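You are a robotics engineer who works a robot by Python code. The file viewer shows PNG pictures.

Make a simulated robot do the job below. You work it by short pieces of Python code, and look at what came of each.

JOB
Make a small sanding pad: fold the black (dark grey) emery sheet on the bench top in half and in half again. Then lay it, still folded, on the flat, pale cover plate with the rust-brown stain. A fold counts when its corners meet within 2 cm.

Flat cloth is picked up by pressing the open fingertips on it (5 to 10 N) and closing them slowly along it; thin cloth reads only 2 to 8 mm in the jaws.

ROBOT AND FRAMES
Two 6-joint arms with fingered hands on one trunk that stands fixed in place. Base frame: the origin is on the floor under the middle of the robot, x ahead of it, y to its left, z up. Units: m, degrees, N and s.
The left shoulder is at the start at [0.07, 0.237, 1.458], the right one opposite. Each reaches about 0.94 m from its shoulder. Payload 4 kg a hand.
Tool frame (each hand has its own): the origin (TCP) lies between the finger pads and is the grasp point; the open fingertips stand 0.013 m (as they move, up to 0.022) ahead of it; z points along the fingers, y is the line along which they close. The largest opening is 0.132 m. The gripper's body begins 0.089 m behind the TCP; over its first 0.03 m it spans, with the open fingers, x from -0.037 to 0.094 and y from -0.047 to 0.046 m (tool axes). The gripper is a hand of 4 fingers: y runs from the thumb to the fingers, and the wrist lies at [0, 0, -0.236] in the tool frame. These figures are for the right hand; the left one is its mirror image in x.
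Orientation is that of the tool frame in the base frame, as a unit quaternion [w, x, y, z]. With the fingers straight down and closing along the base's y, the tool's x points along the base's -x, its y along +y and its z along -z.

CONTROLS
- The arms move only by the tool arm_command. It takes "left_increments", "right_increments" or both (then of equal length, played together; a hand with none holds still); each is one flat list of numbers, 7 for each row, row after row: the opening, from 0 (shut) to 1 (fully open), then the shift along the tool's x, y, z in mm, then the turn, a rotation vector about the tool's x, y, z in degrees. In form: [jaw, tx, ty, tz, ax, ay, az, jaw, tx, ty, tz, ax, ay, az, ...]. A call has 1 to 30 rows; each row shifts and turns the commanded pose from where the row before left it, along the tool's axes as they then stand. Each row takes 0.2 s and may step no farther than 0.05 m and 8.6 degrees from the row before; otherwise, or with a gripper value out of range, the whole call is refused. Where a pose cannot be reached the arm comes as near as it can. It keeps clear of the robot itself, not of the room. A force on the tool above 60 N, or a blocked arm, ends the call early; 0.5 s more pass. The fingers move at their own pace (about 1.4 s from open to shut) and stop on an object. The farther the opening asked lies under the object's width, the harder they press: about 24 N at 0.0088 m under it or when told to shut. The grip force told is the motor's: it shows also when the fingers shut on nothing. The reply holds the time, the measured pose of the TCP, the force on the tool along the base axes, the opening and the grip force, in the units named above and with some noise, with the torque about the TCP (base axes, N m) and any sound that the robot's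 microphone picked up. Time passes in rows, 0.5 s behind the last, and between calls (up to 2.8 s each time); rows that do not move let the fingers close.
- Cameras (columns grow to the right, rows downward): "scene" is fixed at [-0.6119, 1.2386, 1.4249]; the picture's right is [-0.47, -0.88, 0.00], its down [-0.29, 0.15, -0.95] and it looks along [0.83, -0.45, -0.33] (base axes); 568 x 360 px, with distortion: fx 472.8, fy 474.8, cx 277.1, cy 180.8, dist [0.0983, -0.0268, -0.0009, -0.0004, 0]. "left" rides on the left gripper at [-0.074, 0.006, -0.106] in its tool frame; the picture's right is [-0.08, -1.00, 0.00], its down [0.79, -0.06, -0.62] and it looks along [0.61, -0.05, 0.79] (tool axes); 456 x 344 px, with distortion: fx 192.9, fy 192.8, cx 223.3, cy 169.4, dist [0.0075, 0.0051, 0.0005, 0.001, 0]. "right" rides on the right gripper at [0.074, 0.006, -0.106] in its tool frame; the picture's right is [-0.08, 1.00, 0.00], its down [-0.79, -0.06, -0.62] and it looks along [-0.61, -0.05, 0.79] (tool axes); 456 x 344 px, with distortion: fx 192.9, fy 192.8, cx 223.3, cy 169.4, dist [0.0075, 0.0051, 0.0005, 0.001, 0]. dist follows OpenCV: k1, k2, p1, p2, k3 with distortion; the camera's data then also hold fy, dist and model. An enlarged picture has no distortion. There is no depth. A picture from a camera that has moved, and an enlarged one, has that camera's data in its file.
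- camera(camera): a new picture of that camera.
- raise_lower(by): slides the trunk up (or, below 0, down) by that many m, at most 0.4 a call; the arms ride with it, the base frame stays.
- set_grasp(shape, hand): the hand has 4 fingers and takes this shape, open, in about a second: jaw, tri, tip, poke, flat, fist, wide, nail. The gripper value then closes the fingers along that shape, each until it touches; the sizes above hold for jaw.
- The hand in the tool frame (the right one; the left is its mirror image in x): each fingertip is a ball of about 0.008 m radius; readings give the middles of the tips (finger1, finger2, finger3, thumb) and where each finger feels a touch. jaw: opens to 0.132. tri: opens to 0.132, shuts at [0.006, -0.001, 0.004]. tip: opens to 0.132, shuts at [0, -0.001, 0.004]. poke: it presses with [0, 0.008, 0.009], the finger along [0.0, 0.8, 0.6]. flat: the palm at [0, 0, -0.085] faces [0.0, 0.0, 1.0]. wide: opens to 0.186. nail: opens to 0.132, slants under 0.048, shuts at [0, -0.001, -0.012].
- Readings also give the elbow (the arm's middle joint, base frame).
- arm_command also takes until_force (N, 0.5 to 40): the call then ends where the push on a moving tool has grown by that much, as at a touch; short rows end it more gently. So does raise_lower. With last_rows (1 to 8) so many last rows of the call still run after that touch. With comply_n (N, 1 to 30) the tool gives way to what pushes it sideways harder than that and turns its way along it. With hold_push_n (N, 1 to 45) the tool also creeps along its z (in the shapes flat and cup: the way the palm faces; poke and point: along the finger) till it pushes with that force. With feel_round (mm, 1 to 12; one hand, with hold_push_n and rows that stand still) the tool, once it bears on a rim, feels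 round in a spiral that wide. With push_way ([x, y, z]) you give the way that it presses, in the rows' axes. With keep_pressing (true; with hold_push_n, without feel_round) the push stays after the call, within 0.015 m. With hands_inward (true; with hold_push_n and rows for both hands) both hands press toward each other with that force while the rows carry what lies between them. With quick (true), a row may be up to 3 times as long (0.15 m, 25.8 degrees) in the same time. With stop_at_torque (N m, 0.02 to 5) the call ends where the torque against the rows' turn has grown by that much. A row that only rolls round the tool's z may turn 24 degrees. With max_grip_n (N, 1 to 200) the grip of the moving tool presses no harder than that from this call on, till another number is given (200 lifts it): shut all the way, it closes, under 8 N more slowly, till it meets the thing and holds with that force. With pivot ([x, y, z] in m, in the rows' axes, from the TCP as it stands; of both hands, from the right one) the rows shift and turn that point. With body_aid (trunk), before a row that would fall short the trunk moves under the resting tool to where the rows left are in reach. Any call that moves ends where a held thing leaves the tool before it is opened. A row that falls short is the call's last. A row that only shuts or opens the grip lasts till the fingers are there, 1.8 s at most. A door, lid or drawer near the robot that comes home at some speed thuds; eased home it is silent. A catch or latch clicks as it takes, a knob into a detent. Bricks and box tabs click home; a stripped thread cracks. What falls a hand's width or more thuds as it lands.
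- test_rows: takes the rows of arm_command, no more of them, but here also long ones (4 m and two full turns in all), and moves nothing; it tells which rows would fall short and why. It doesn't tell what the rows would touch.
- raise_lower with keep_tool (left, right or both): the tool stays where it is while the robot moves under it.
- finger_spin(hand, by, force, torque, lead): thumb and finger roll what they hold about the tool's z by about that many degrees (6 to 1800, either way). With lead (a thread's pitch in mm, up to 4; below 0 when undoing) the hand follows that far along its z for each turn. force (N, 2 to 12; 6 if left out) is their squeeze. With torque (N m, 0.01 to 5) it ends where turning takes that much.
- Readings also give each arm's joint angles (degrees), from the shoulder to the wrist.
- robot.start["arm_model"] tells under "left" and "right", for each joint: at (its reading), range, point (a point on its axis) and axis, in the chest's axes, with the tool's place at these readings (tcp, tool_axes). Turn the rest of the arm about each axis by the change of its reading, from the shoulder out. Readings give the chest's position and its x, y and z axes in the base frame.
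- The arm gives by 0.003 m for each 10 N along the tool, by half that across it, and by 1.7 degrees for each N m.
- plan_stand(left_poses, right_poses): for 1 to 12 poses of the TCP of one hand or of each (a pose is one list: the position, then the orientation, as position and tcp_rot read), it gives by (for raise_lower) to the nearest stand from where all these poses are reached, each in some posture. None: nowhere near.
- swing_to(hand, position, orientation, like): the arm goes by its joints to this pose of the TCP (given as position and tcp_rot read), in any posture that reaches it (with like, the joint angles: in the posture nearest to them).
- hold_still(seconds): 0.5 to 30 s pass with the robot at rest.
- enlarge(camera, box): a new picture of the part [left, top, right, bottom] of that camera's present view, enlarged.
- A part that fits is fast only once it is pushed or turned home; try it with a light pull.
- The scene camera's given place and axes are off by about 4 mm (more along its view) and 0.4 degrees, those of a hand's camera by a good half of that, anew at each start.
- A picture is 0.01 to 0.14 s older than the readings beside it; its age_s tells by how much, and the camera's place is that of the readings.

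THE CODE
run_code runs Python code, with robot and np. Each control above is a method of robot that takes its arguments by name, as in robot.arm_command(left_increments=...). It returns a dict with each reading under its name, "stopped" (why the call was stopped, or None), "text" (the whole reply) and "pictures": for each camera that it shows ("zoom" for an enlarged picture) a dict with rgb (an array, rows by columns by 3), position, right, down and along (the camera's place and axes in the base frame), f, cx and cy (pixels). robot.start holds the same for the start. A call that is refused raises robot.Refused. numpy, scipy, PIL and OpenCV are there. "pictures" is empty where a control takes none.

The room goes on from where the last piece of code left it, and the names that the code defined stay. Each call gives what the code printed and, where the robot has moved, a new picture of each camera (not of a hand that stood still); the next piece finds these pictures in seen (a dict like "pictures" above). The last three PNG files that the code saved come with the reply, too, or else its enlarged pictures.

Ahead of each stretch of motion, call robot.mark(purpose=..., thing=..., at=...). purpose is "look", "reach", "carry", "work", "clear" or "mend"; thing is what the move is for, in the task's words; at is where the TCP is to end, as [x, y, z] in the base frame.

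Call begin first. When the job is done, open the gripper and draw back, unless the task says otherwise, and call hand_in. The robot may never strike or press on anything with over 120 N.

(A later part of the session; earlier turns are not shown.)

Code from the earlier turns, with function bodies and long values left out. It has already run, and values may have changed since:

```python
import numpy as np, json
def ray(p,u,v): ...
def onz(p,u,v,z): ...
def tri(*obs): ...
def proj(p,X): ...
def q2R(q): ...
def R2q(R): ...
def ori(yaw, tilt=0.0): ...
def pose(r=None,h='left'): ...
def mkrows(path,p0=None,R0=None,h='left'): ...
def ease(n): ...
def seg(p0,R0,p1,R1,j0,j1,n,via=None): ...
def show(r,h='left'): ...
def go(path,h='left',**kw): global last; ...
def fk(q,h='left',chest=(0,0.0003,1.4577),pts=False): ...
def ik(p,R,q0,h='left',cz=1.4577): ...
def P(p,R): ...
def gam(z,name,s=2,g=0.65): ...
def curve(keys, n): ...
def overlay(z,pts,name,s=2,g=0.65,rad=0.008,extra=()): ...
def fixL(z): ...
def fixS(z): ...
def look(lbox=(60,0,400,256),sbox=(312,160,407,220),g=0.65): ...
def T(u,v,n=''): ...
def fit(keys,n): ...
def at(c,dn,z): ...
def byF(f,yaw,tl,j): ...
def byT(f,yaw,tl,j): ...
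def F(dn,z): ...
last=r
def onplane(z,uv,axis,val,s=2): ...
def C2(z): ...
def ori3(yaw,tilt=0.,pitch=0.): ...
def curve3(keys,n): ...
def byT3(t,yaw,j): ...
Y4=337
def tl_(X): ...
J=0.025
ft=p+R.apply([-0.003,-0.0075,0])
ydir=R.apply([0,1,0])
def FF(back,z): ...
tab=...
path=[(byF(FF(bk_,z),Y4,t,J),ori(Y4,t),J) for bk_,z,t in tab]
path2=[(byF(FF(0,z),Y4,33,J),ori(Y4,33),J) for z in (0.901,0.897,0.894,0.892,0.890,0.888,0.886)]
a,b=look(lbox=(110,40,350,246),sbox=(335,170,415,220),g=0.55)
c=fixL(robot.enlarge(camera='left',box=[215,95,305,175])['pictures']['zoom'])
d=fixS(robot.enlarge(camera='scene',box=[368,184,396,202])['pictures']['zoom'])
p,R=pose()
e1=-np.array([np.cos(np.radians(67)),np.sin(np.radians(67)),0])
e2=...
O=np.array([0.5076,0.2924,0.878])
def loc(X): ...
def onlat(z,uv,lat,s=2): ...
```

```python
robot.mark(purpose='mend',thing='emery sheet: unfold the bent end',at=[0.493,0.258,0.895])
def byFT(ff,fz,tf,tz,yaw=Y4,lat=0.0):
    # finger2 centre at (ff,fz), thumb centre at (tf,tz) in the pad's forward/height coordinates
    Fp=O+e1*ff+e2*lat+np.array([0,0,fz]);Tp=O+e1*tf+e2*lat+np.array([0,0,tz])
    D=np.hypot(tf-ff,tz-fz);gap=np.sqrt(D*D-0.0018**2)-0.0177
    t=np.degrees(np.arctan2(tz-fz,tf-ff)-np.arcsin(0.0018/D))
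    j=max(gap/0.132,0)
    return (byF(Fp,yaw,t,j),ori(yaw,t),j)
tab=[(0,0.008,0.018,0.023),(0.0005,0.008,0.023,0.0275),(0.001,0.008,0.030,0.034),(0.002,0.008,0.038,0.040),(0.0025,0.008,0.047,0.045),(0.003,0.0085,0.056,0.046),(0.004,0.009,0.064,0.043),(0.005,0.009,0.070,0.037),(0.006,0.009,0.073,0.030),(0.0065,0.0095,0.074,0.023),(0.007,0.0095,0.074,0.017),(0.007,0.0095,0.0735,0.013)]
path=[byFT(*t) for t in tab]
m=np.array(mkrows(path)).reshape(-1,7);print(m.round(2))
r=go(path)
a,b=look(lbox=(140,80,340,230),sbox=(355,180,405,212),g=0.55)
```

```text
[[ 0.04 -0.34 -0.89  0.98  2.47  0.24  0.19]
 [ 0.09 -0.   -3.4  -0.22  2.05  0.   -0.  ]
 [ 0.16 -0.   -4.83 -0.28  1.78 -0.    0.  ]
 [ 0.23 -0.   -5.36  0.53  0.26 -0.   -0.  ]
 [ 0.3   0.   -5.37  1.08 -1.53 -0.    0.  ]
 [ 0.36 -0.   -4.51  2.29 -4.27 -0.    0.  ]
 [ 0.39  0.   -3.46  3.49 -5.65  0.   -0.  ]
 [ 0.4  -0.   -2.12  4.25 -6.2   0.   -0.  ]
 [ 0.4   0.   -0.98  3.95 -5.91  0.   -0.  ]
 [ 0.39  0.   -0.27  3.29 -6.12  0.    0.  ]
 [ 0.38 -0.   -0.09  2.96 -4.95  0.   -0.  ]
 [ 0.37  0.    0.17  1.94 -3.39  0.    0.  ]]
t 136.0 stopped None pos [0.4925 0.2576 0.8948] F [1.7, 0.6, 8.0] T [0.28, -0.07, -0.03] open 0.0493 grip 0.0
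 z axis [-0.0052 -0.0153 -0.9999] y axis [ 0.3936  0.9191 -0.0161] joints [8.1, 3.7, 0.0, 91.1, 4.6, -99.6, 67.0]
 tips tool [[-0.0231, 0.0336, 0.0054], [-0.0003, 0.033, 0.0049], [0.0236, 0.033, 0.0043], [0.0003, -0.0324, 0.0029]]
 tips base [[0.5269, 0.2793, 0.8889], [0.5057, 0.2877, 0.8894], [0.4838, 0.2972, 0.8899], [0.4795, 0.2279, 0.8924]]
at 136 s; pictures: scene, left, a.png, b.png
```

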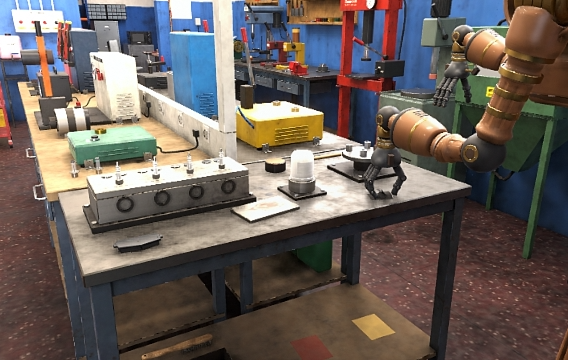

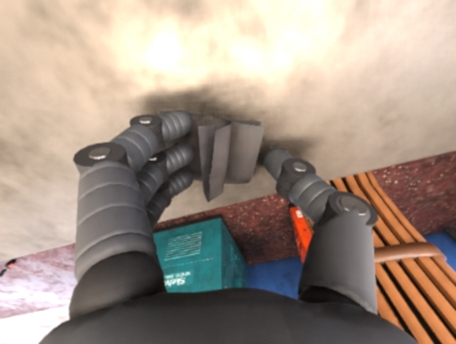

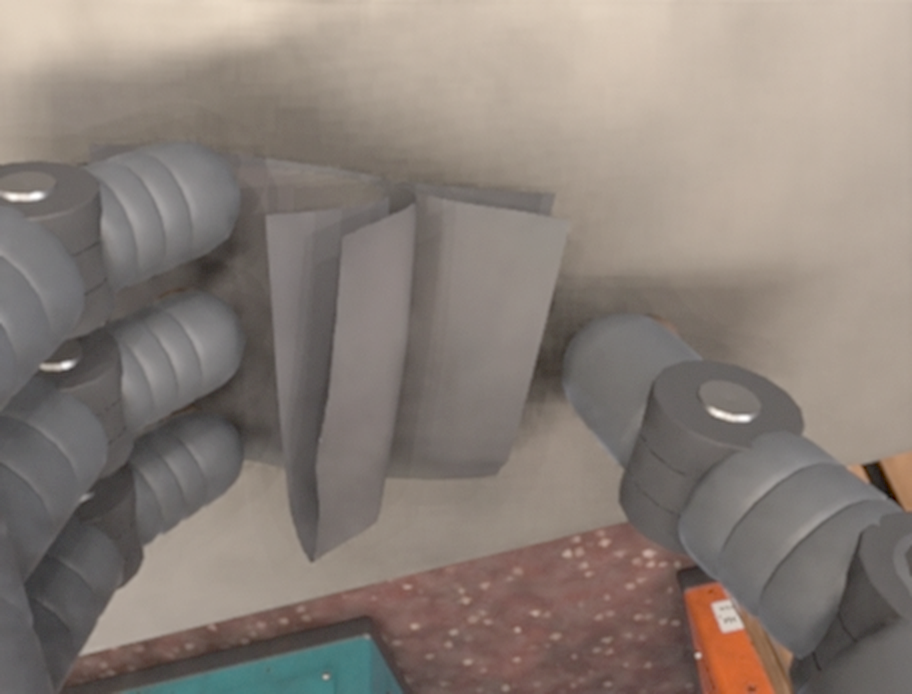

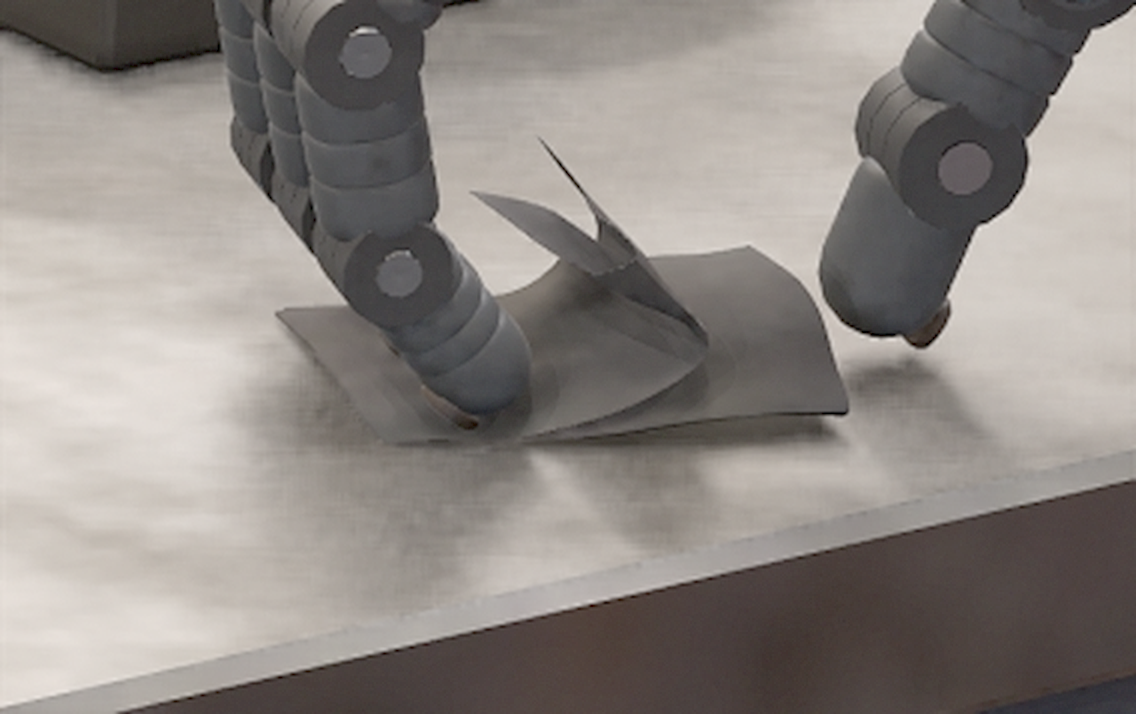

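```python
tab=[(0.005,0.012,0.0703,0.0115),(0.006,0.0145,0.0703,0.0105)]+[(f,0.0145,0.0703,0.0105) for f in (0.009,0.013,0.017,0.021,0.025,0.029,0.033,0.037,0.040,0.042)]
path=[byFT(*t) for t in tab]
print(np.array(mkrows(path)).reshape(-1,7)[:,0].round(3))
r=go(path)
a,b=look(lbox=(140,80,340,230),sbox=(355,180,405,212),g=0.55)
```

```text
[0.36  0.354 0.331 0.301 0.271 0.24  0.21  0.18  0.15  0.12  0.097 0.082]
t 138.9 stopped None pos [0.4854 0.2398 0.892 ] F [-0.1, 0.5, 0.9] T [0.0, 0.0, -0.05] open 0.011 grip 7.2
 z axis [ 0.0682  0.1771 -0.9818] y axis [0.3814 0.9048 0.1897] joints [4.0, -6.3, 0.0, 94.7, -16.6, -94.6, 65.3]
 tips tool [[-0.0233, 0.0095, 0.0037], [-0.0003, 0.0132, 0.0038], [0.0221, 0.0103, 0.0038], [-0.0002, -0.0054, -0.0009]]
 tips base [[0.5108, 0.24, 0.89], [0.491, 0.2523, 0.8908], [0.4692, 0.2584, 0.8904], [0.4835, 0.2347, 0.8919]]
at 139 s; pictures: scene, left, a.png, b.png
```

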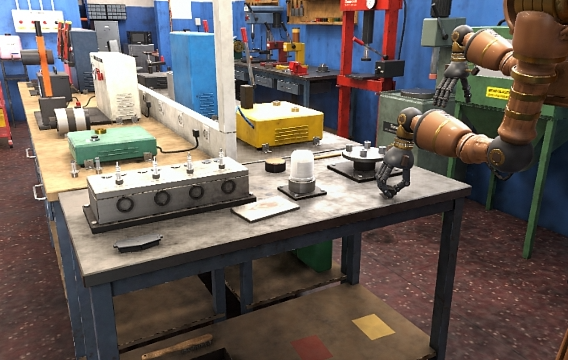

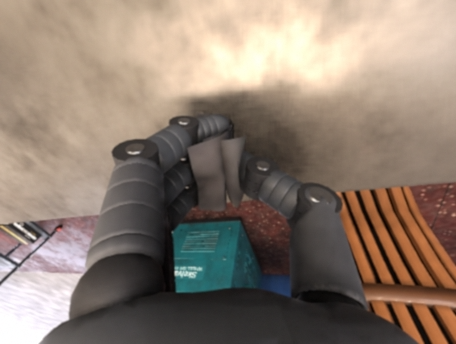

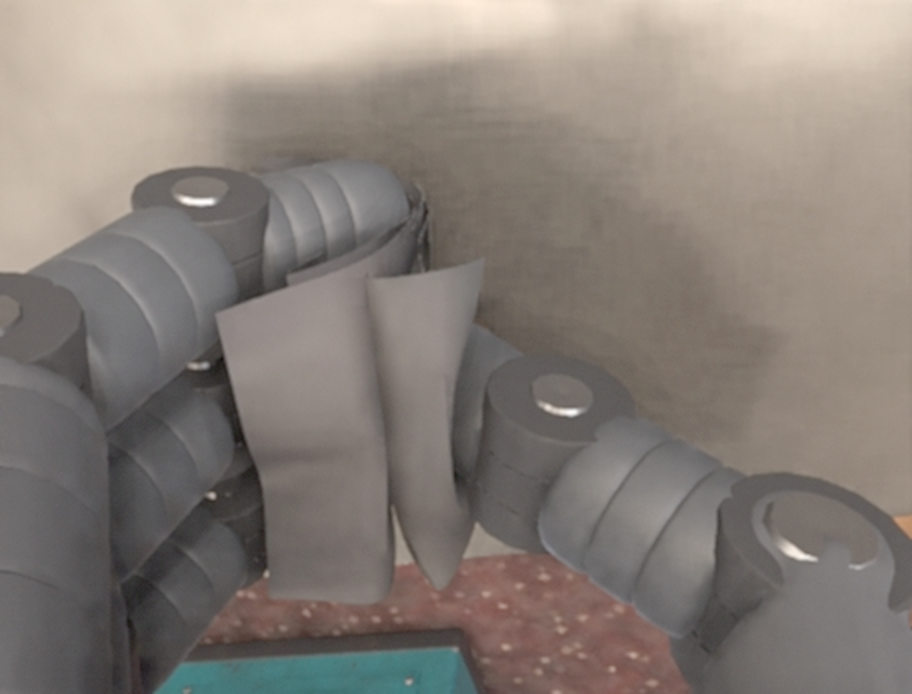

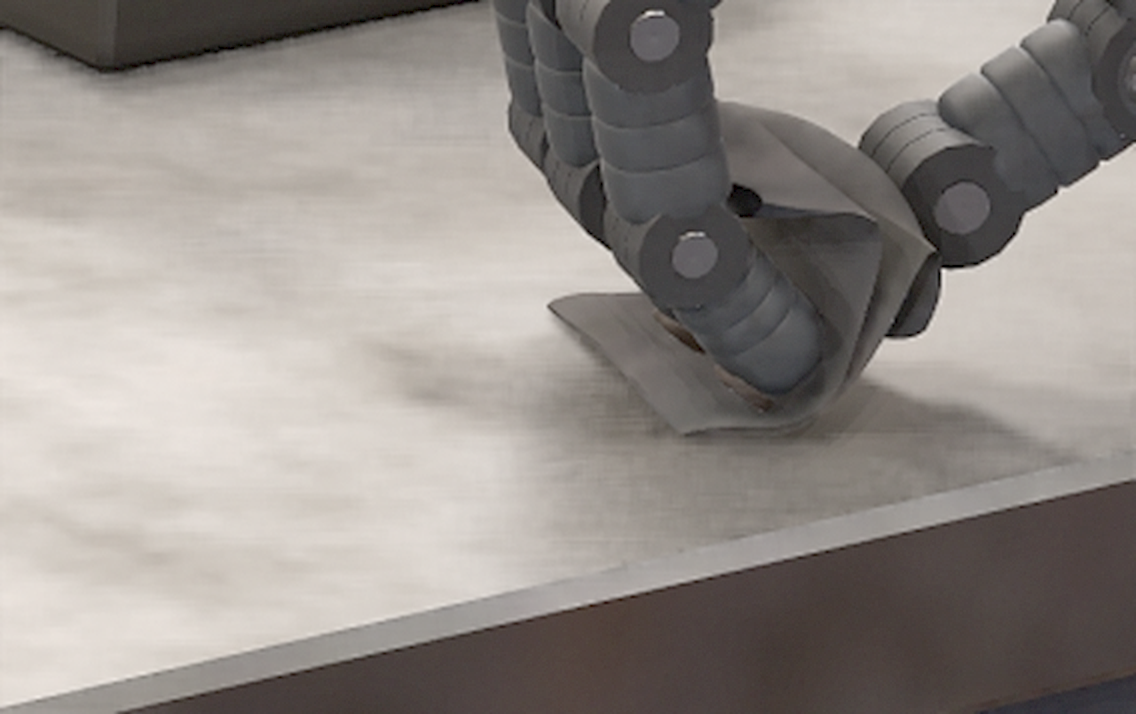

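```python
p,R=pose()
print(loc(p+R.apply(last['left_fingertips'][1])),loc(p+R.apply(last['left_fingertips'][3])))
tab=[(0.043,0.012,0.068,0.0125),(0.043,0.0105,0.073,0.014),(0.043,0.010,0.080,0.016),(0.0435,0.010,0.088,0.019),(0.044,0.010,0.096,0.023),(0.0445,0.010,0.103,0.028),(0.045,0.010,0.107,0.033)]
path=[byFT(*t) for t in tab]
print(robot.test_rows(left_increments=mkrows(path))['text'][:200])
r=go(path)
a,b=look(lbox=(140,80,340,230),sbox=(365,178,415,210),g=0.55)
```

```text
[ 0.0434 -0.0004  0.0128] [ 0.0626 -0.0003  0.0139]
every row is in reach
left fingertips at the last pose, as now bent (base frame): [[0.502, 0.223, 0.897], [0.481, 0.233, 0.896], [0.46, 0.241, 0.896], [0.476, 0.22, 0.906]]
t 140.8 stopped None pos [0.4777 0.2248 0.9057] F [-0.2, 0.1, 6.4] T [0.19, -0.11, 0.02] open 0.0531 grip 0.1
 z axis [-0.1244 -0.2928 -0.948 ] y axis [ 0.3727  0.8717 -0.3182] joints [10.3, 8.1, 0.0, 87.5, 25.7, -104.7, 70.0]
 tips tool [[-0.0225, 0.0373, 0.0054], [-0.0001, 0.037, 0.0035], [0.0234, 0.0368, 0.0045], [-0.0004, -0.0338, 0.0047]]
 tips base [[0.5116, 0.2469, 0.8887], [0.4911, 0.256, 0.8906], [0.4693, 0.2648, 0.8897], [0.4649, 0.1938, 0.912]]
at 141 s; pictures: scene, left, a.png, b.png
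```

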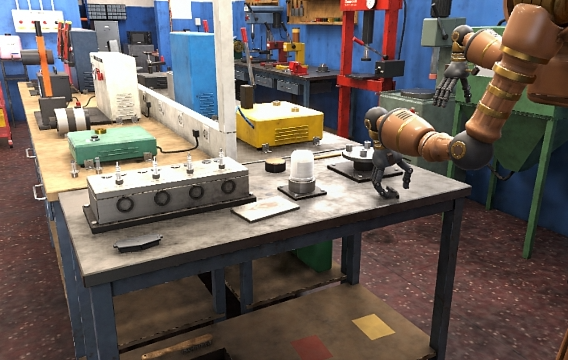

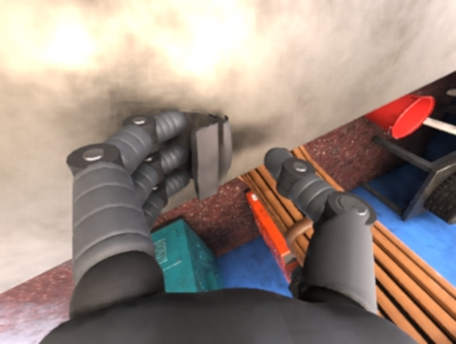

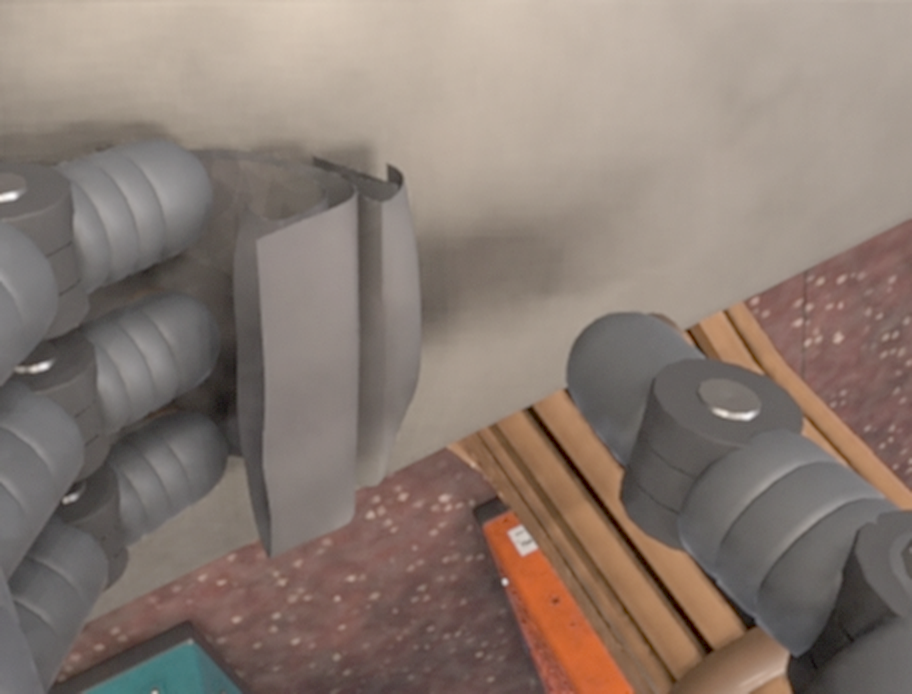

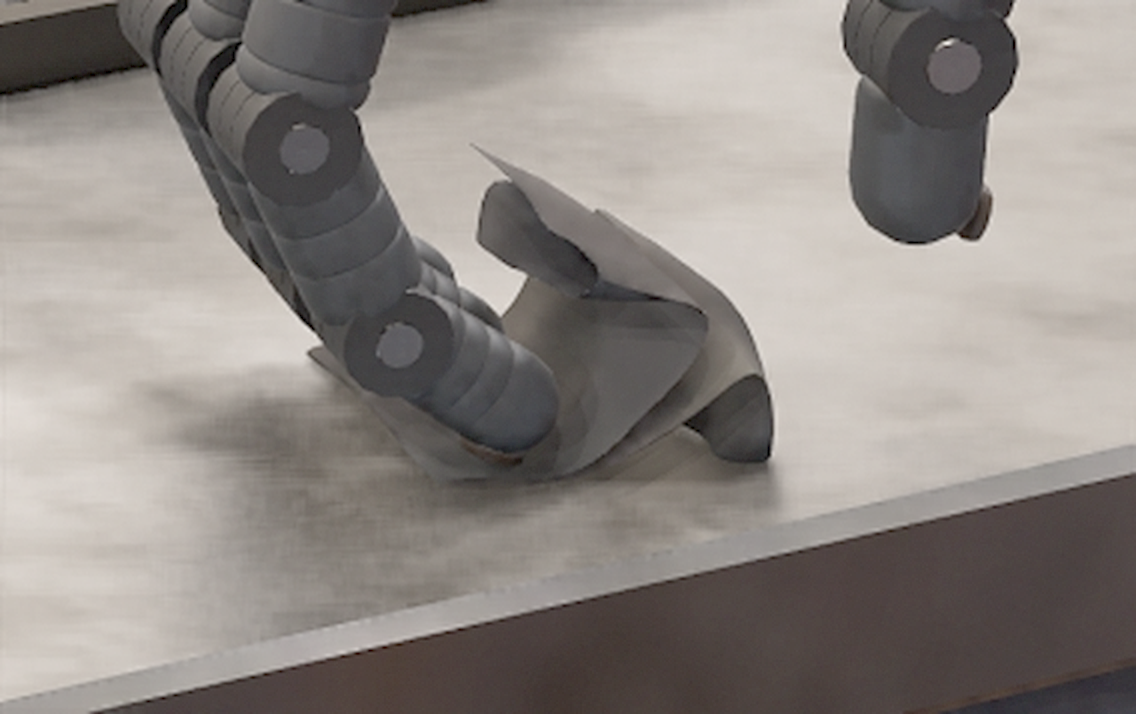

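```python
a,b=look((140,80,340,230),(365,178,415,210))
print(pose())
print(last['text'])
```

```text
(array([0.4777, 0.2248, 0.9057]), Rotation.from_matrix(array([[-0.9196,  0.3727, -0.1244],
                            [ 0.3929,  0.8717, -0.2928],
                            [-0.0007, -0.3182, -0.948 ]])))
time_s: 140.8
left_position: [0.4777, 0.2248, 0.9057]
left_tcp_rot: [-0.032, 0.198, 0.967, -0.158]
left_contact_force: [-0.2, 0.1, 6.4]
left_ft_torque: [0.19, -0.11, 0.02]
left_opening: 0.0531
left_gripper_force: 0.1
left_shape: jaw
left_fingertips: [[-0.0225, 0.0373, 0.0054], [-0.0001, 0.037, 0.0035], [0.0234, 0.0368, 0.0045], [-0.0004, -0.0338, 0.0047]]
left_joint angles: [10.3, 8.1, 0.0, 87.5, 25.7, -104.7, 70.0]
left_elbow: [0.162, 0.2897, 1.1139]
right_position: [0.6989, -0.236, 1.1125]
right_tcp_rot: [0.0, 0.0, 1.0, 0.0]
right_contact_force: [0.4, 0.7, -0.3]
right_ft_torque: [0.03, -0.01, -0.02]
right_opening: 0.1321
right_gripper_force: 0.1
right_shape: jaw
right_fingertips: [[0.023, 0.0738, 0.0048], [0.0005, 0.0735, 0.0053], [-0.0229, 0.0744, 0.0051], [-0.0003, -0.075, 0.0041]]
right_joint angles: [50.9, 0.0, 0.0, 59.8, 0.0, -110.8, -90.0]
right_elbow: [0.3682, -0.2382, 1.257]
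left joints allow a turn about the tool's z of: [240.0, -100.0]
trunk travel left (down, up): [-0.94, 0.0]
chest position: [-0.0004, 0.0003, 1.4571]
chest axes: [[1.0, 0.0, 0.0001], [0.0, 1.0, 0.0], [-0.0001, 0.0, 1.0]]
at 141 s; pictures: a.png, b.png
```

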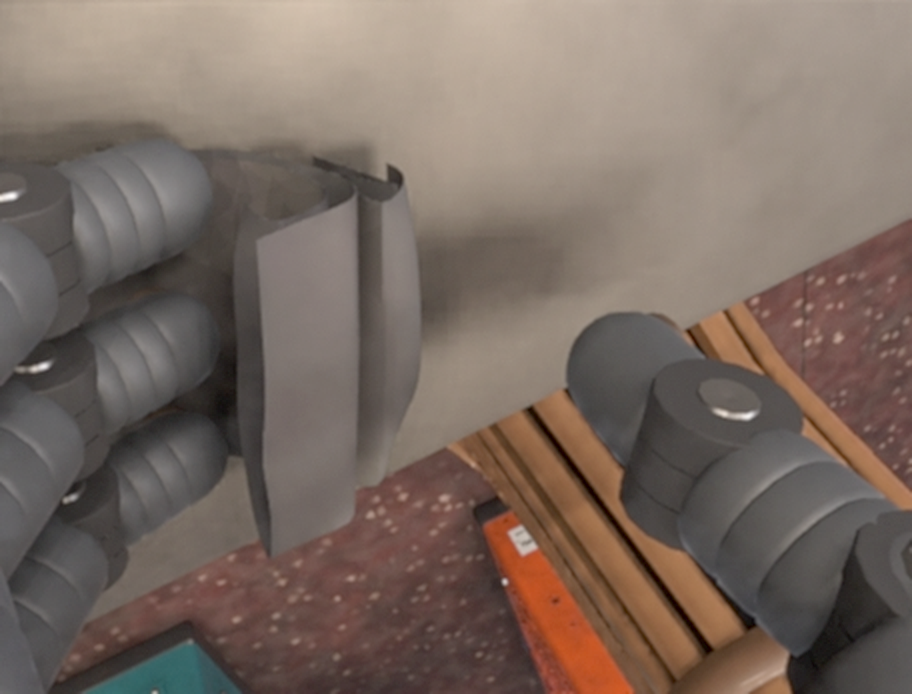

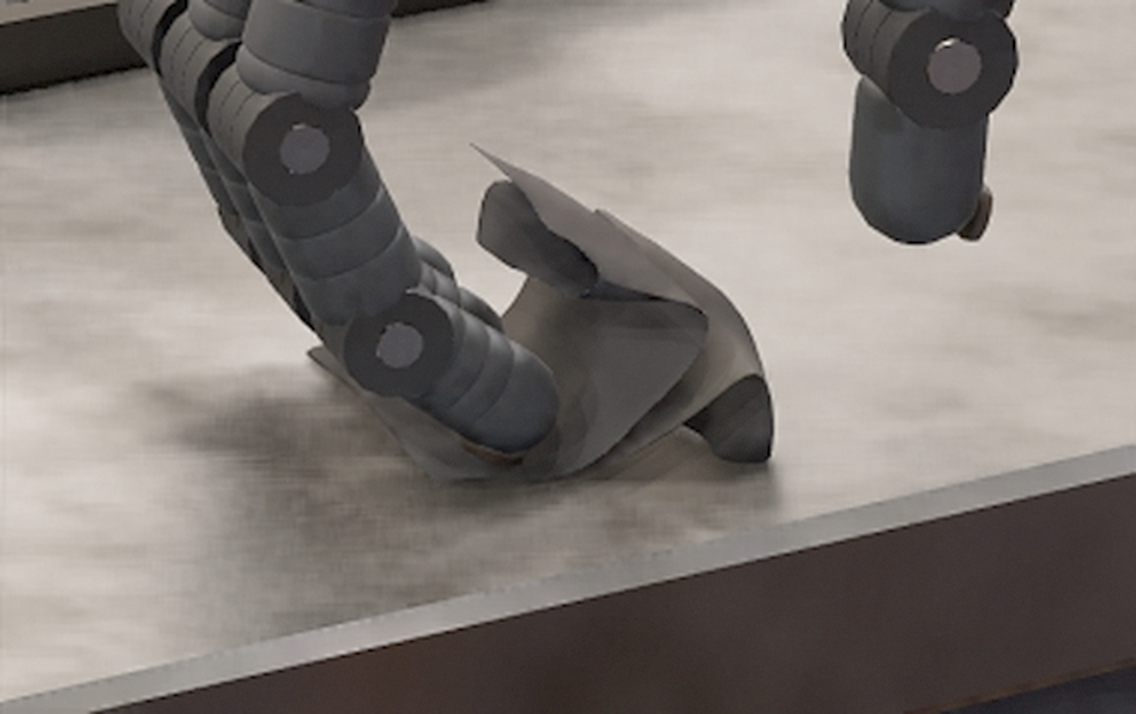

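```python
a,b=look((180,105,260,205),(376,182,404,202))
```

```text
at 141 s; pictures: a.png, b.png
```

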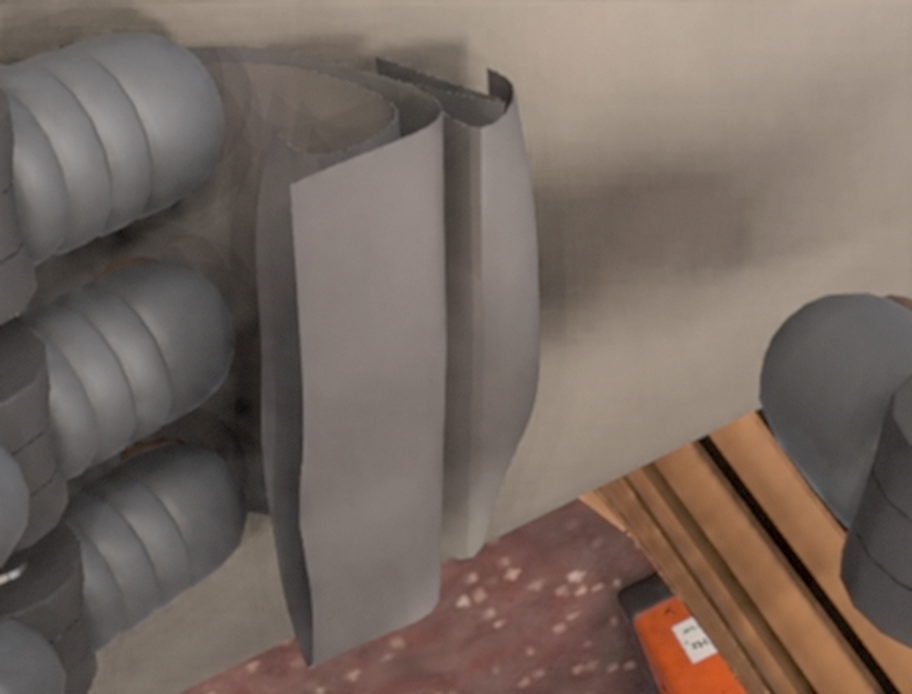

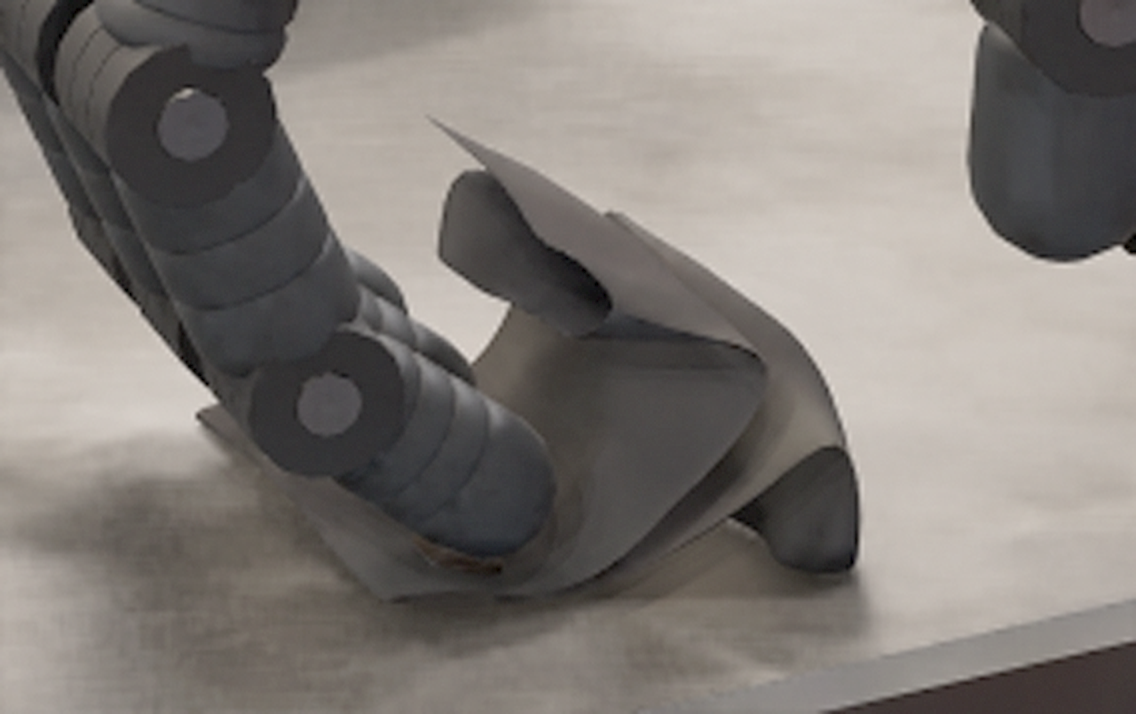

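```python
import io,contextlib
def TT(u,v,n):
    X,e=tri((a,(u[0]+.5)/2-.5,(u[1]+.5)/2-.5),(b,(v[0]+.5)/2-.5,(v[1]+.5)/2-.5));print(n,X.round(4),'loc',loc(X),'err',np.round(e[0],4));return X
TT((312,665),(610,314),'foot tip spine')
TT((437,603),(765,368),'up hinge spine')
TT((470,556),(838,448),'low hinge spine')
TT((292,184),(428,117),'R corner')
TT((442,112),(612,212),'R hinge')
TT((283,138),(440,250),'L corner?')
for n,uv in dict(crS=(385,600),crO=(197,415),lowtipS=(855,568),NS=(560,590)).items():
    X=onz(b,(uv[0]+.5)/2-.5,(uv[1]+.5)/2-.5,0.880);print(n,X,loc(X))
for n,uv in dict(tip1=(490,68),tip2=(378,60),hingeO=(512,90),NO=(240,48),NS=(262,514)).items():
    for h in (0.879,0.885,0.892):
        X=onz(a,(uv[0]+.5)/2-.5,(uv[1]+.5)/2-.5,h);print(n,h,loc(X))
p,R=pose();tips=p+R.apply(np.array(last['left_fingertips']));print([loc(t) for t in tips])
# bench edge
for uv in ((580,497),(760,410),(200,690)):
    print('edge a',onz(a,(uv[0]+.5)/2-.5,(uv[1]+.5)/2-.5,0.8775))
for uv in ((740,706),(1130,603)):
    print('edge b top',onz(b,(uv[0]+.5)/2-.5,(uv[1]+.5)/2-.5,0.8775))
print([ (j['range']) for j in robot.start['arm_model']['left']['joints']] if 'joints' in robot.start['arm_model']['left'] else robot.start['arm_model']['left'])
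```

```text
foot tip spine [0.4609 0.2557 0.9089] loc [0.0521 0.0286 0.0309] err 0.0017
up hinge spine [0.4542 0.2414 0.9029] loc [0.0678 0.0293 0.0249] err 0.0014
low hinge spine [0.4496 0.2356 0.8948] loc [0.0749 0.0312 0.0168] err 0.001
R corner [0.5128 0.2352 0.9099] loc [ 0.0506 -0.0272  0.0319] err 0.0014
R hinge [0.505  0.2191 0.8986] loc [ 0.0685 -0.0262  0.0206] err 0.0006
L corner? [0.5097 0.2345 0.8963] loc [ 0.0525 -0.0246  0.0183] err 0.0018
crS [0.4669 0.2786 0.88  ] [0.0287 0.0321 0.002 ]
crO [0.517  0.2611 0.88  ] [ 0.0252 -0.0208  0.002 ]
lowtipS [0.4516 0.2312 0.88  ] [0.0782 0.0276 0.002 ]
NS [0.4608 0.2614 0.88  ] [0.0469 0.031  0.002 ]
tip1 0.879 [ 0.0794 -0.0217  0.001 ]
tip1 0.885 [ 0.0772 -0.0243  0.007 ]
tip1 0.892 [ 0.0745 -0.0273  0.014 ]
tip2 0.879 [ 0.0675 -0.0232  0.001 ]
tip2 0.885 [ 0.0658 -0.0258  0.007 ]
tip2 0.892 [ 0.0638 -0.0287  0.014 ]
hingeO 0.879 [ 0.0821 -0.0191  0.001 ]
hingeO 0.885 [ 0.0797 -0.0219  0.007 ]
hingeO 0.892 [ 0.0769 -0.025   0.014 ]
NO 0.879 [ 0.0537 -0.0252  0.001 ]
NO 0.885 [ 0.0527 -0.0277  0.007 ]
NO 0.892 [ 0.0515 -0.0305  0.014 ]
NS 0.879 [0.0543 0.0342 0.001 ]
NS 0.885 [0.0532 0.0289 0.007 ]
NS 0.892 [0.052  0.0227 0.014 ]
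[array([ 0.0403, -0.0215,  0.0107]), array([0.0399, 0.0009, 0.0126]), array([0.0404, 0.0244, 0.0117]), array([0.1074, 0.0008, 0.034 ])]
edge a [0.431  0.2181 0.8775]
edge a [0.4309 0.1904 0.8775]
edge a [0.4296 0.2763 0.8775]
edge b top [0.4329 0.2623 0.8775]
edge b top [0.4361 0.209  0.8775]
{'at': [-37.69, 87.12, 0.0, 134.92, -120.2, 66.24, -39.5], 'range': [[-66.0, 170.0], [-23.0, 147.0], [0.0, 0.0], [2.0, 144.0], [-164.0, 164.0], [-115.0, 115.0], [-172.0, 172.0]], 'point': [[0.0696, 0.1636, 0.0003], [0.0696, 0.2366, 0.0003], [0.0663, 0.344, -0.004], [0.0833, 0.5945, -0.033], [0.1637, 0.5396, -0.0916], [0.299, 0.3757, -0.1856], [0.2989, 0.3758, -0.2406]], 'axis': [[0.0, -1.0, -0.0001], [0.7916, 0.0001, -0.6111], [0.0, 0.0, 0.0], [-0.6103, -0.0501, -0.7906], [-0.5822, 0.7052, 0.4047], [0.7713, 0.6364, 0.0005], [0.0008, -0.0018, 1.0]], 'slides': [False, False, False, False, False, False, False], 'tcp': [0.2988, 0.3762, -0.422], 'tool_axes': [[-1.0, -0.0005, 0.0008], [-0.0005, 1.0, 0.0018], [-0.0008, 0.0018, -1.0]]}
at 141 s; pictures: none, as the robot has not moved
```

```python
z=fixS(robot.enlarge(camera='scene',box=[340,150,460,260])['pictures']['zoom']);gam(z,'c.png',g=0.65)
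```

```text
at 141 s; pictures: c.png
```

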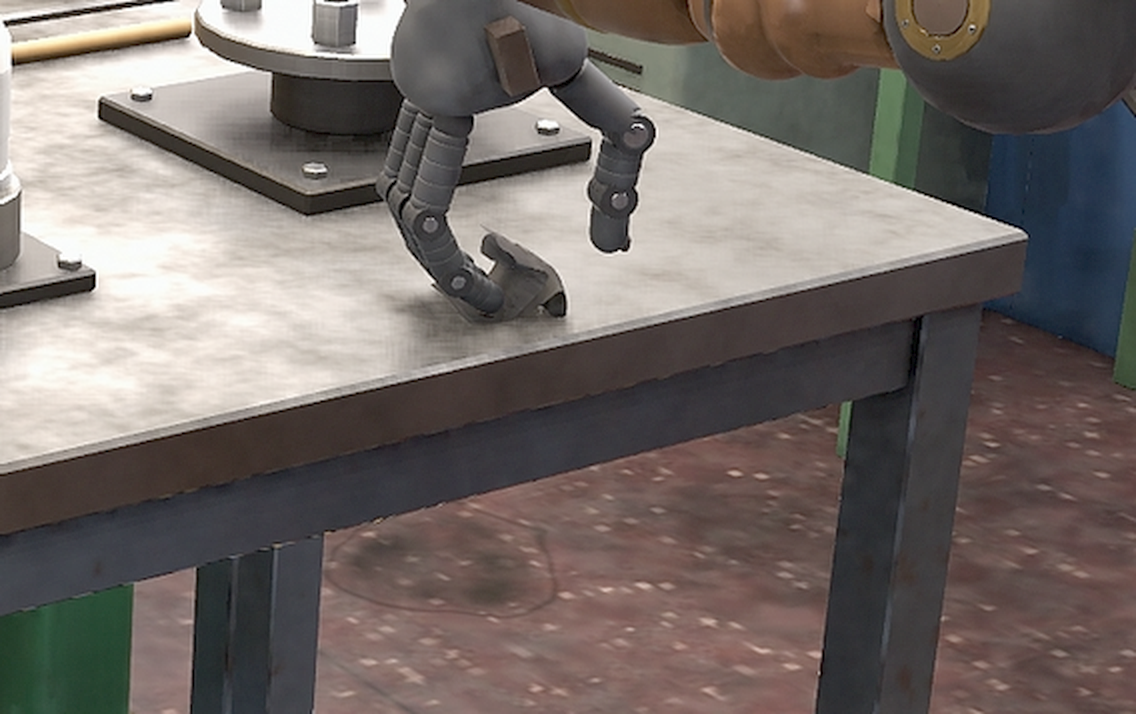

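```python
p,R=pose();j0=0.4
F0=p+R.apply([0,j0*0.066+0.0082,0.005]);print(F0)
def fpath(keys,n):
    # keys: (finger2 centre, yaw, tilt, jaw), smooth
    from scipy.interpolate import PchipInterpolator
    K=np.array([list(k[0])+[k[1],k[2],k[3]] for k in keys],float)
    d=np.linalg.norm(np.diff(K[:,:3],axis=0),axis=1)+0.0006*np.abs(np.diff(K[:,3]))+0.0006*np.abs(np.diff(K[:,4]))+0.05*np.abs(np.diff(K[:,5]))
    t=np.r_[0,np.cumsum(d)]/d.sum();f=PchipInterpolator(t,K,axis=0)
    return [(byF(v[:3],v[3],v[4],v[5]),ori(v[3],v[4]),float(np.clip(v[5],0,1))) for v in f(np.clip(ease(n),0,1))]
keys=[(F0,336.9,18.55,0.4),((0.478,0.256,F0[2]),295,20,0.34),((0.457,0.256,F0[2]),272,22,0.27),((0.4435,0.256,F0[2]),270,23,0.24)]
pathA=fpath(keys,14)
m=np.array(mkrows(pathA)).reshape(-1,7);print(m.round(1))
print(robot.test_rows(left_increments=mkrows(pathA))['text'])
for tl in (23,28,32,0,-30,-45):
    print(tl,ik(byF((0.4435,0.256,F0[2]),270,tl,0.2),ori(270,tl),[10,5,0,87,0,-100,0]))
```

```text
[0.49   0.2535 0.89  ]
[[ 0.4  3.6  0.5 -0.1  0.1  1.7  4.8]
 [ 0.4  4.7  0.6 -0.1  0.2  2.1  6.1]
 [ 0.4  5.5  0.4 -0.   0.2  2.4  6.9]
 [ 0.4  5.8 -0.   0.1  0.3  2.5  7.2]
 [ 0.4  5.7 -0.6  0.3  0.3  2.5  7.1]
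 [ 0.3  5.1 -1.2  0.6  0.3  2.4  6.5]
 [ 0.3  4.5 -1.8  0.8  0.4  2.2  6.1]
 [ 0.3  4.1 -2.5  1.1  0.4  2.2  5.9]
 [ 0.3  3.3 -3.   1.3  0.4  1.9  5. ]
 [ 0.3  2.2 -3.4  1.5  0.4  1.4  3.6]
 [ 0.3  1.1 -3.5  1.6  0.4  0.8  1.9]
 [ 0.3  0.6 -3.7  1.7  0.4  0.4  1. ]
 [ 0.2  0.3 -3.6  1.6  0.3  0.2  0.6]
 [ 0.2  0.1 -2.9  1.3  0.3  0.1  0.2]]
left hand would fall short: row 8, 9, 10, 12, 14 (row 8: joint 5 at its end (1 is at the shoulder); short by 0.005 m and 6.0 degrees; no clear posture reaches the last pose from here; it does with the tool turned by [10.0, -11.0, -4.0] degrees about the base axes; with body_aid the robot looks for a place from which the rows are in reach)
left fingertips at the last pose, as now bent (base frame): [[0.455, 0.232, 0.882], [0.456, 0.255, 0.883], [0.455, 0.278, 0.882], [0.39, 0.256, 0.911]]
23 (array([   9.8199,    2.9039,    0.    ,   86.3456,    3.0779, -115.    ,
         -0.0971]), np.float64(16.47909103295168))
28 (array([  12.0311,    2.8504,    0.    ,   81.7871,    3.0571, -115.    ,
         -0.2614]), np.float64(28.399439787692906))
32 (array([  14.5868,    2.7238,    0.    ,   76.6448,    2.8344, -115.    ,
         -0.4772]), np.float64(37.299028821992096))
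0 (array([  -3.2809,    3.6195,    0.    ,  103.8984,    3.6839, -100.6112,
          0.8749]), np.float64(2.5657962952323865e-13))
-30 (array([-22.4243,   4.386 ,   0.    , 113.0904,   3.081 , -60.6414,
         1.963 ]), np.float64(3.6217674173855713e-13))
-45 (array([-28.7699,   4.0809,   0.    , 109.82  ,   1.9577, -36.048 ,
         2.3365]), np.float64(2.7441190773775025e-13))
at 141 s; pictures: scene
```

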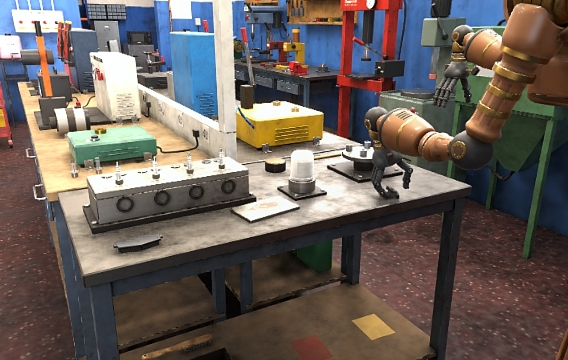

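```python
for y in (0.256,0.30,0.35,0.40,0.45):
    out=[]
    for yaw in (262,270,280):
        best=None
        for tl in np.arange(5,36,1.):
            q,e=ik(byF((0.4435,y,F0[2]),yaw,tl,0.2),ori(yaw,tl),[10,15,0,87,10,-100,0])
            if e<0.01 and q[5]>-113.5: best=(tl,q.round(0).tolist())
        out.append((yaw,best))
    print(y,out)
```

```text
0.256 [(262, (np.float64(14.0), [6.0, 2.0, 0.0, 93.0, 0.0, -113.0, -8.0])), (270, (np.float64(14.0), [6.0, 3.0, 0.0, 93.0, 3.0, -113.0, 0.0])), (280, (np.float64(14.0), [6.0, 4.0, 0.0, 93.0, 7.0, -113.0, 11.0]))]
0.3 [(262, (np.float64(15.0), [7.0, 9.0, 0.0, 92.0, 7.0, -113.0, -8.0])), (270, (np.float64(15.0), [7.0, 10.0, 0.0, 91.0, 10.0, -113.0, 0.0])), (280, (np.float64(16.0), [7.0, 11.0, 0.0, 90.0, 14.0, -113.0, 11.0]))]
0.35 [(262, (np.float64(17.0), [8.0, 15.0, 0.0, 88.0, 13.0, -113.0, -9.0])), (270, (np.float64(17.0), [8.0, 16.0, 0.0, 87.0, 16.0, -113.0, -1.0])), (280, (np.float64(18.0), [9.0, 17.0, 0.0, 86.0, 20.0, -113.0, 10.0]))]
0.4 [(262, (np.float64(21.0), [12.0, 20.0, 0.0, 81.0, 16.0, -113.0, -12.0])), (270, (np.float64(21.0), [12.0, 21.0, 0.0, 80.0, 19.0, -113.0, -4.0])), (280, (np.float64(22.0), [13.0, 22.0, 0.0, 78.0, 24.0, -113.0, 6.0]))]
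0.45 [(262, (np.float64(25.0), [16.0, 24.0, 0.0, 72.0, 16.0, -113.0, -17.0])), (270, (np.float64(25.0), [16.0, 25.0, 0.0, 70.0, 20.0, -113.0, -9.0])), (280, (np.float64(26.0), [17.0, 26.0, 0.0, 68.0, 25.0, -113.0, 0.0]))]
at 141 s; pictures: none, as the robot has not moved
```

```python
zf=F0[2]
keys=[(F0,336.9,18.55,0.4),((0.488,0.32,zf),315,17.5,0.35),((0.474,0.385,zf),283,19,0.29),((0.459,0.398,zf),272,20,0.26),((0.4445,0.40,zf),270,20.5,0.24)]
pathA=fpath(keys,16)
m=np.array(mkrows(pathA)).reshape(-1,7);print(np.linalg.norm(m[:,1:4],axis=1).max(),np.linalg.norm(m[:,4:],axis=1).max())
t=robot.test_rows(left_increments=mkrows(pathA))['text'];print(t)
if 'fall short' not in t.split('\n')[0] or 'no row' in t:
    robot.mark(purpose='mend',thing='emery sheet (curled ends over the bench edge)',at=[float(x) for x in pathA[-1][0]])
    r=go(pathA)
    a,b=look((170,95,290,205),(300,190,350,222))
```

```text
16.361988047725173 6.191302823707177
every row is in reach
left fingertips at the last pose, as now bent (base frame): [[0.456, 0.376, 0.882], [0.457, 0.399, 0.883], [0.456, 0.422, 0.882], [0.39, 0.4, 0.908]]
t 144.5 stopped None pos [0.4242 0.3996 0.9021] F [1.1, 0.1, 6.2] T [0.04, -0.13, -0.03] open 0.0299 grip 0.0
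 z axis [-0.3467 -0.0037 -0.938 ] y axis [ 0.938  -0.0035 -0.3467] joints [11.2, 21.7, 0.0, 80.8, 20.3, -113.0, -3.8]
 tips tool [[-0.0229, 0.0228, 0.0048], [0.0004, 0.0228, 0.005], [0.0227, 0.0227, 0.0051], [0.0002, -0.0257, 0.0038]]
 tips base [[0.4439, 0.3766, 0.8898], [0.4439, 0.3999, 0.8895], [0.4438, 0.4222, 0.8893], [0.3988, 0.3999, 0.9074]]
at 145 s; pictures: scene, left, a.png, b.png
```

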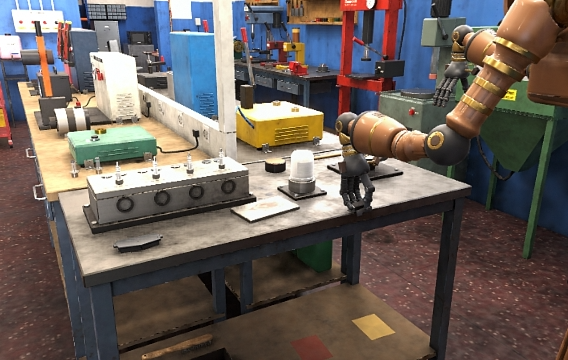

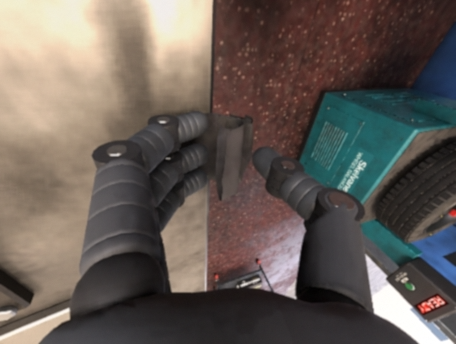

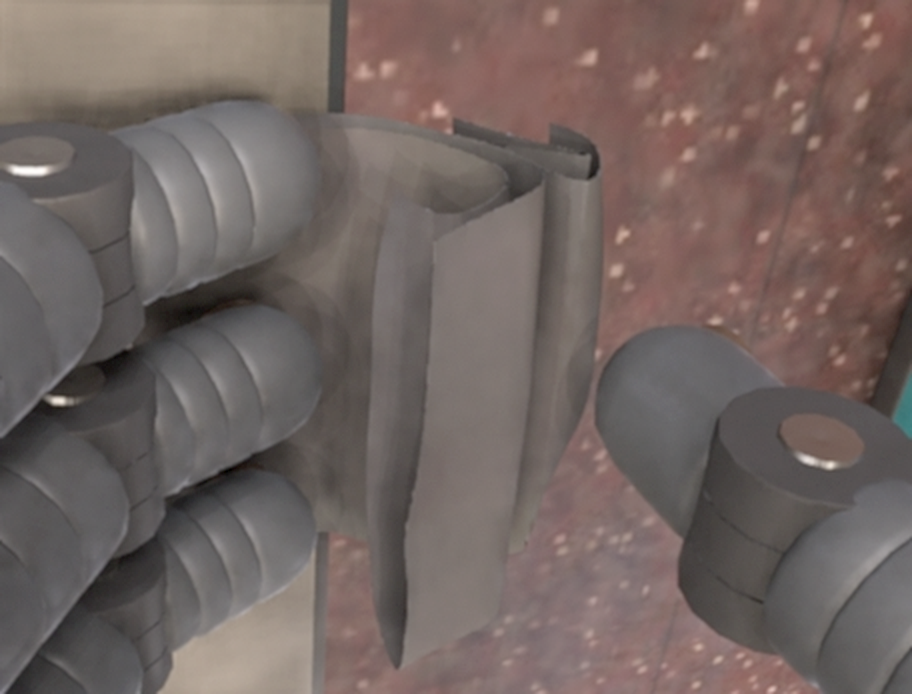

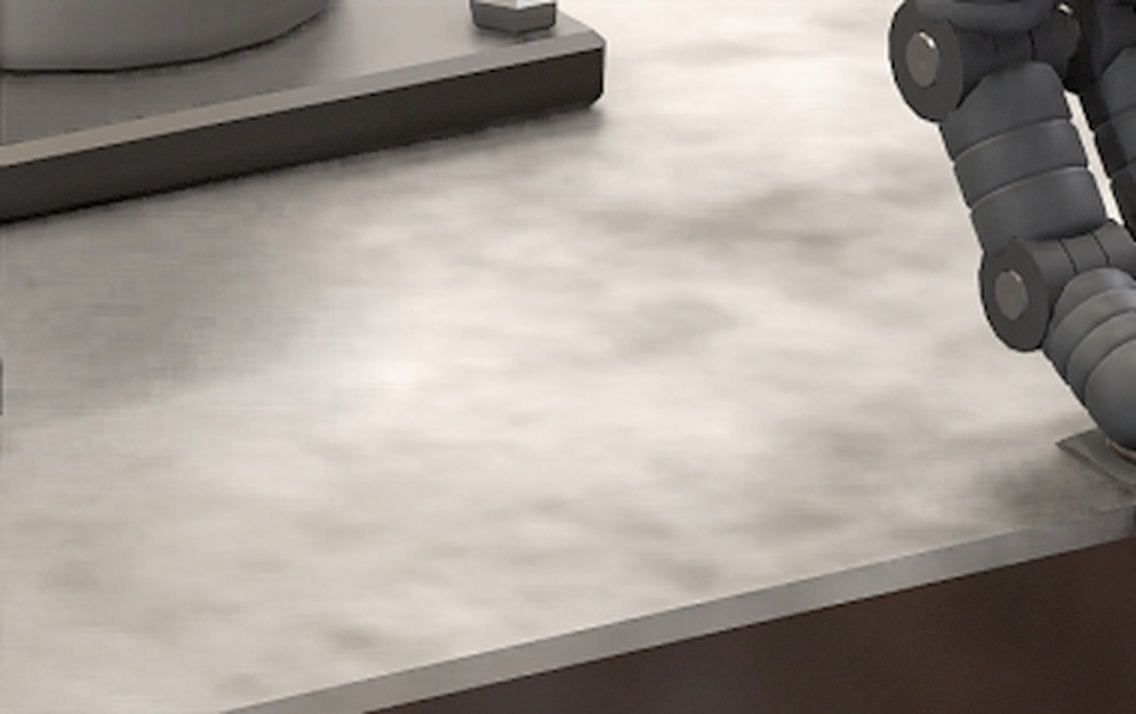

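```python
a,b=look((185,100,275,200),(342,196,378,222))
O=np.array([0.432,0.40,0.878]);e1=np.array([-1.,0,0]);e2=np.array([0,1.,0]);Y4=270
```

```text
at 145 s; pictures: a.png, b.png
```

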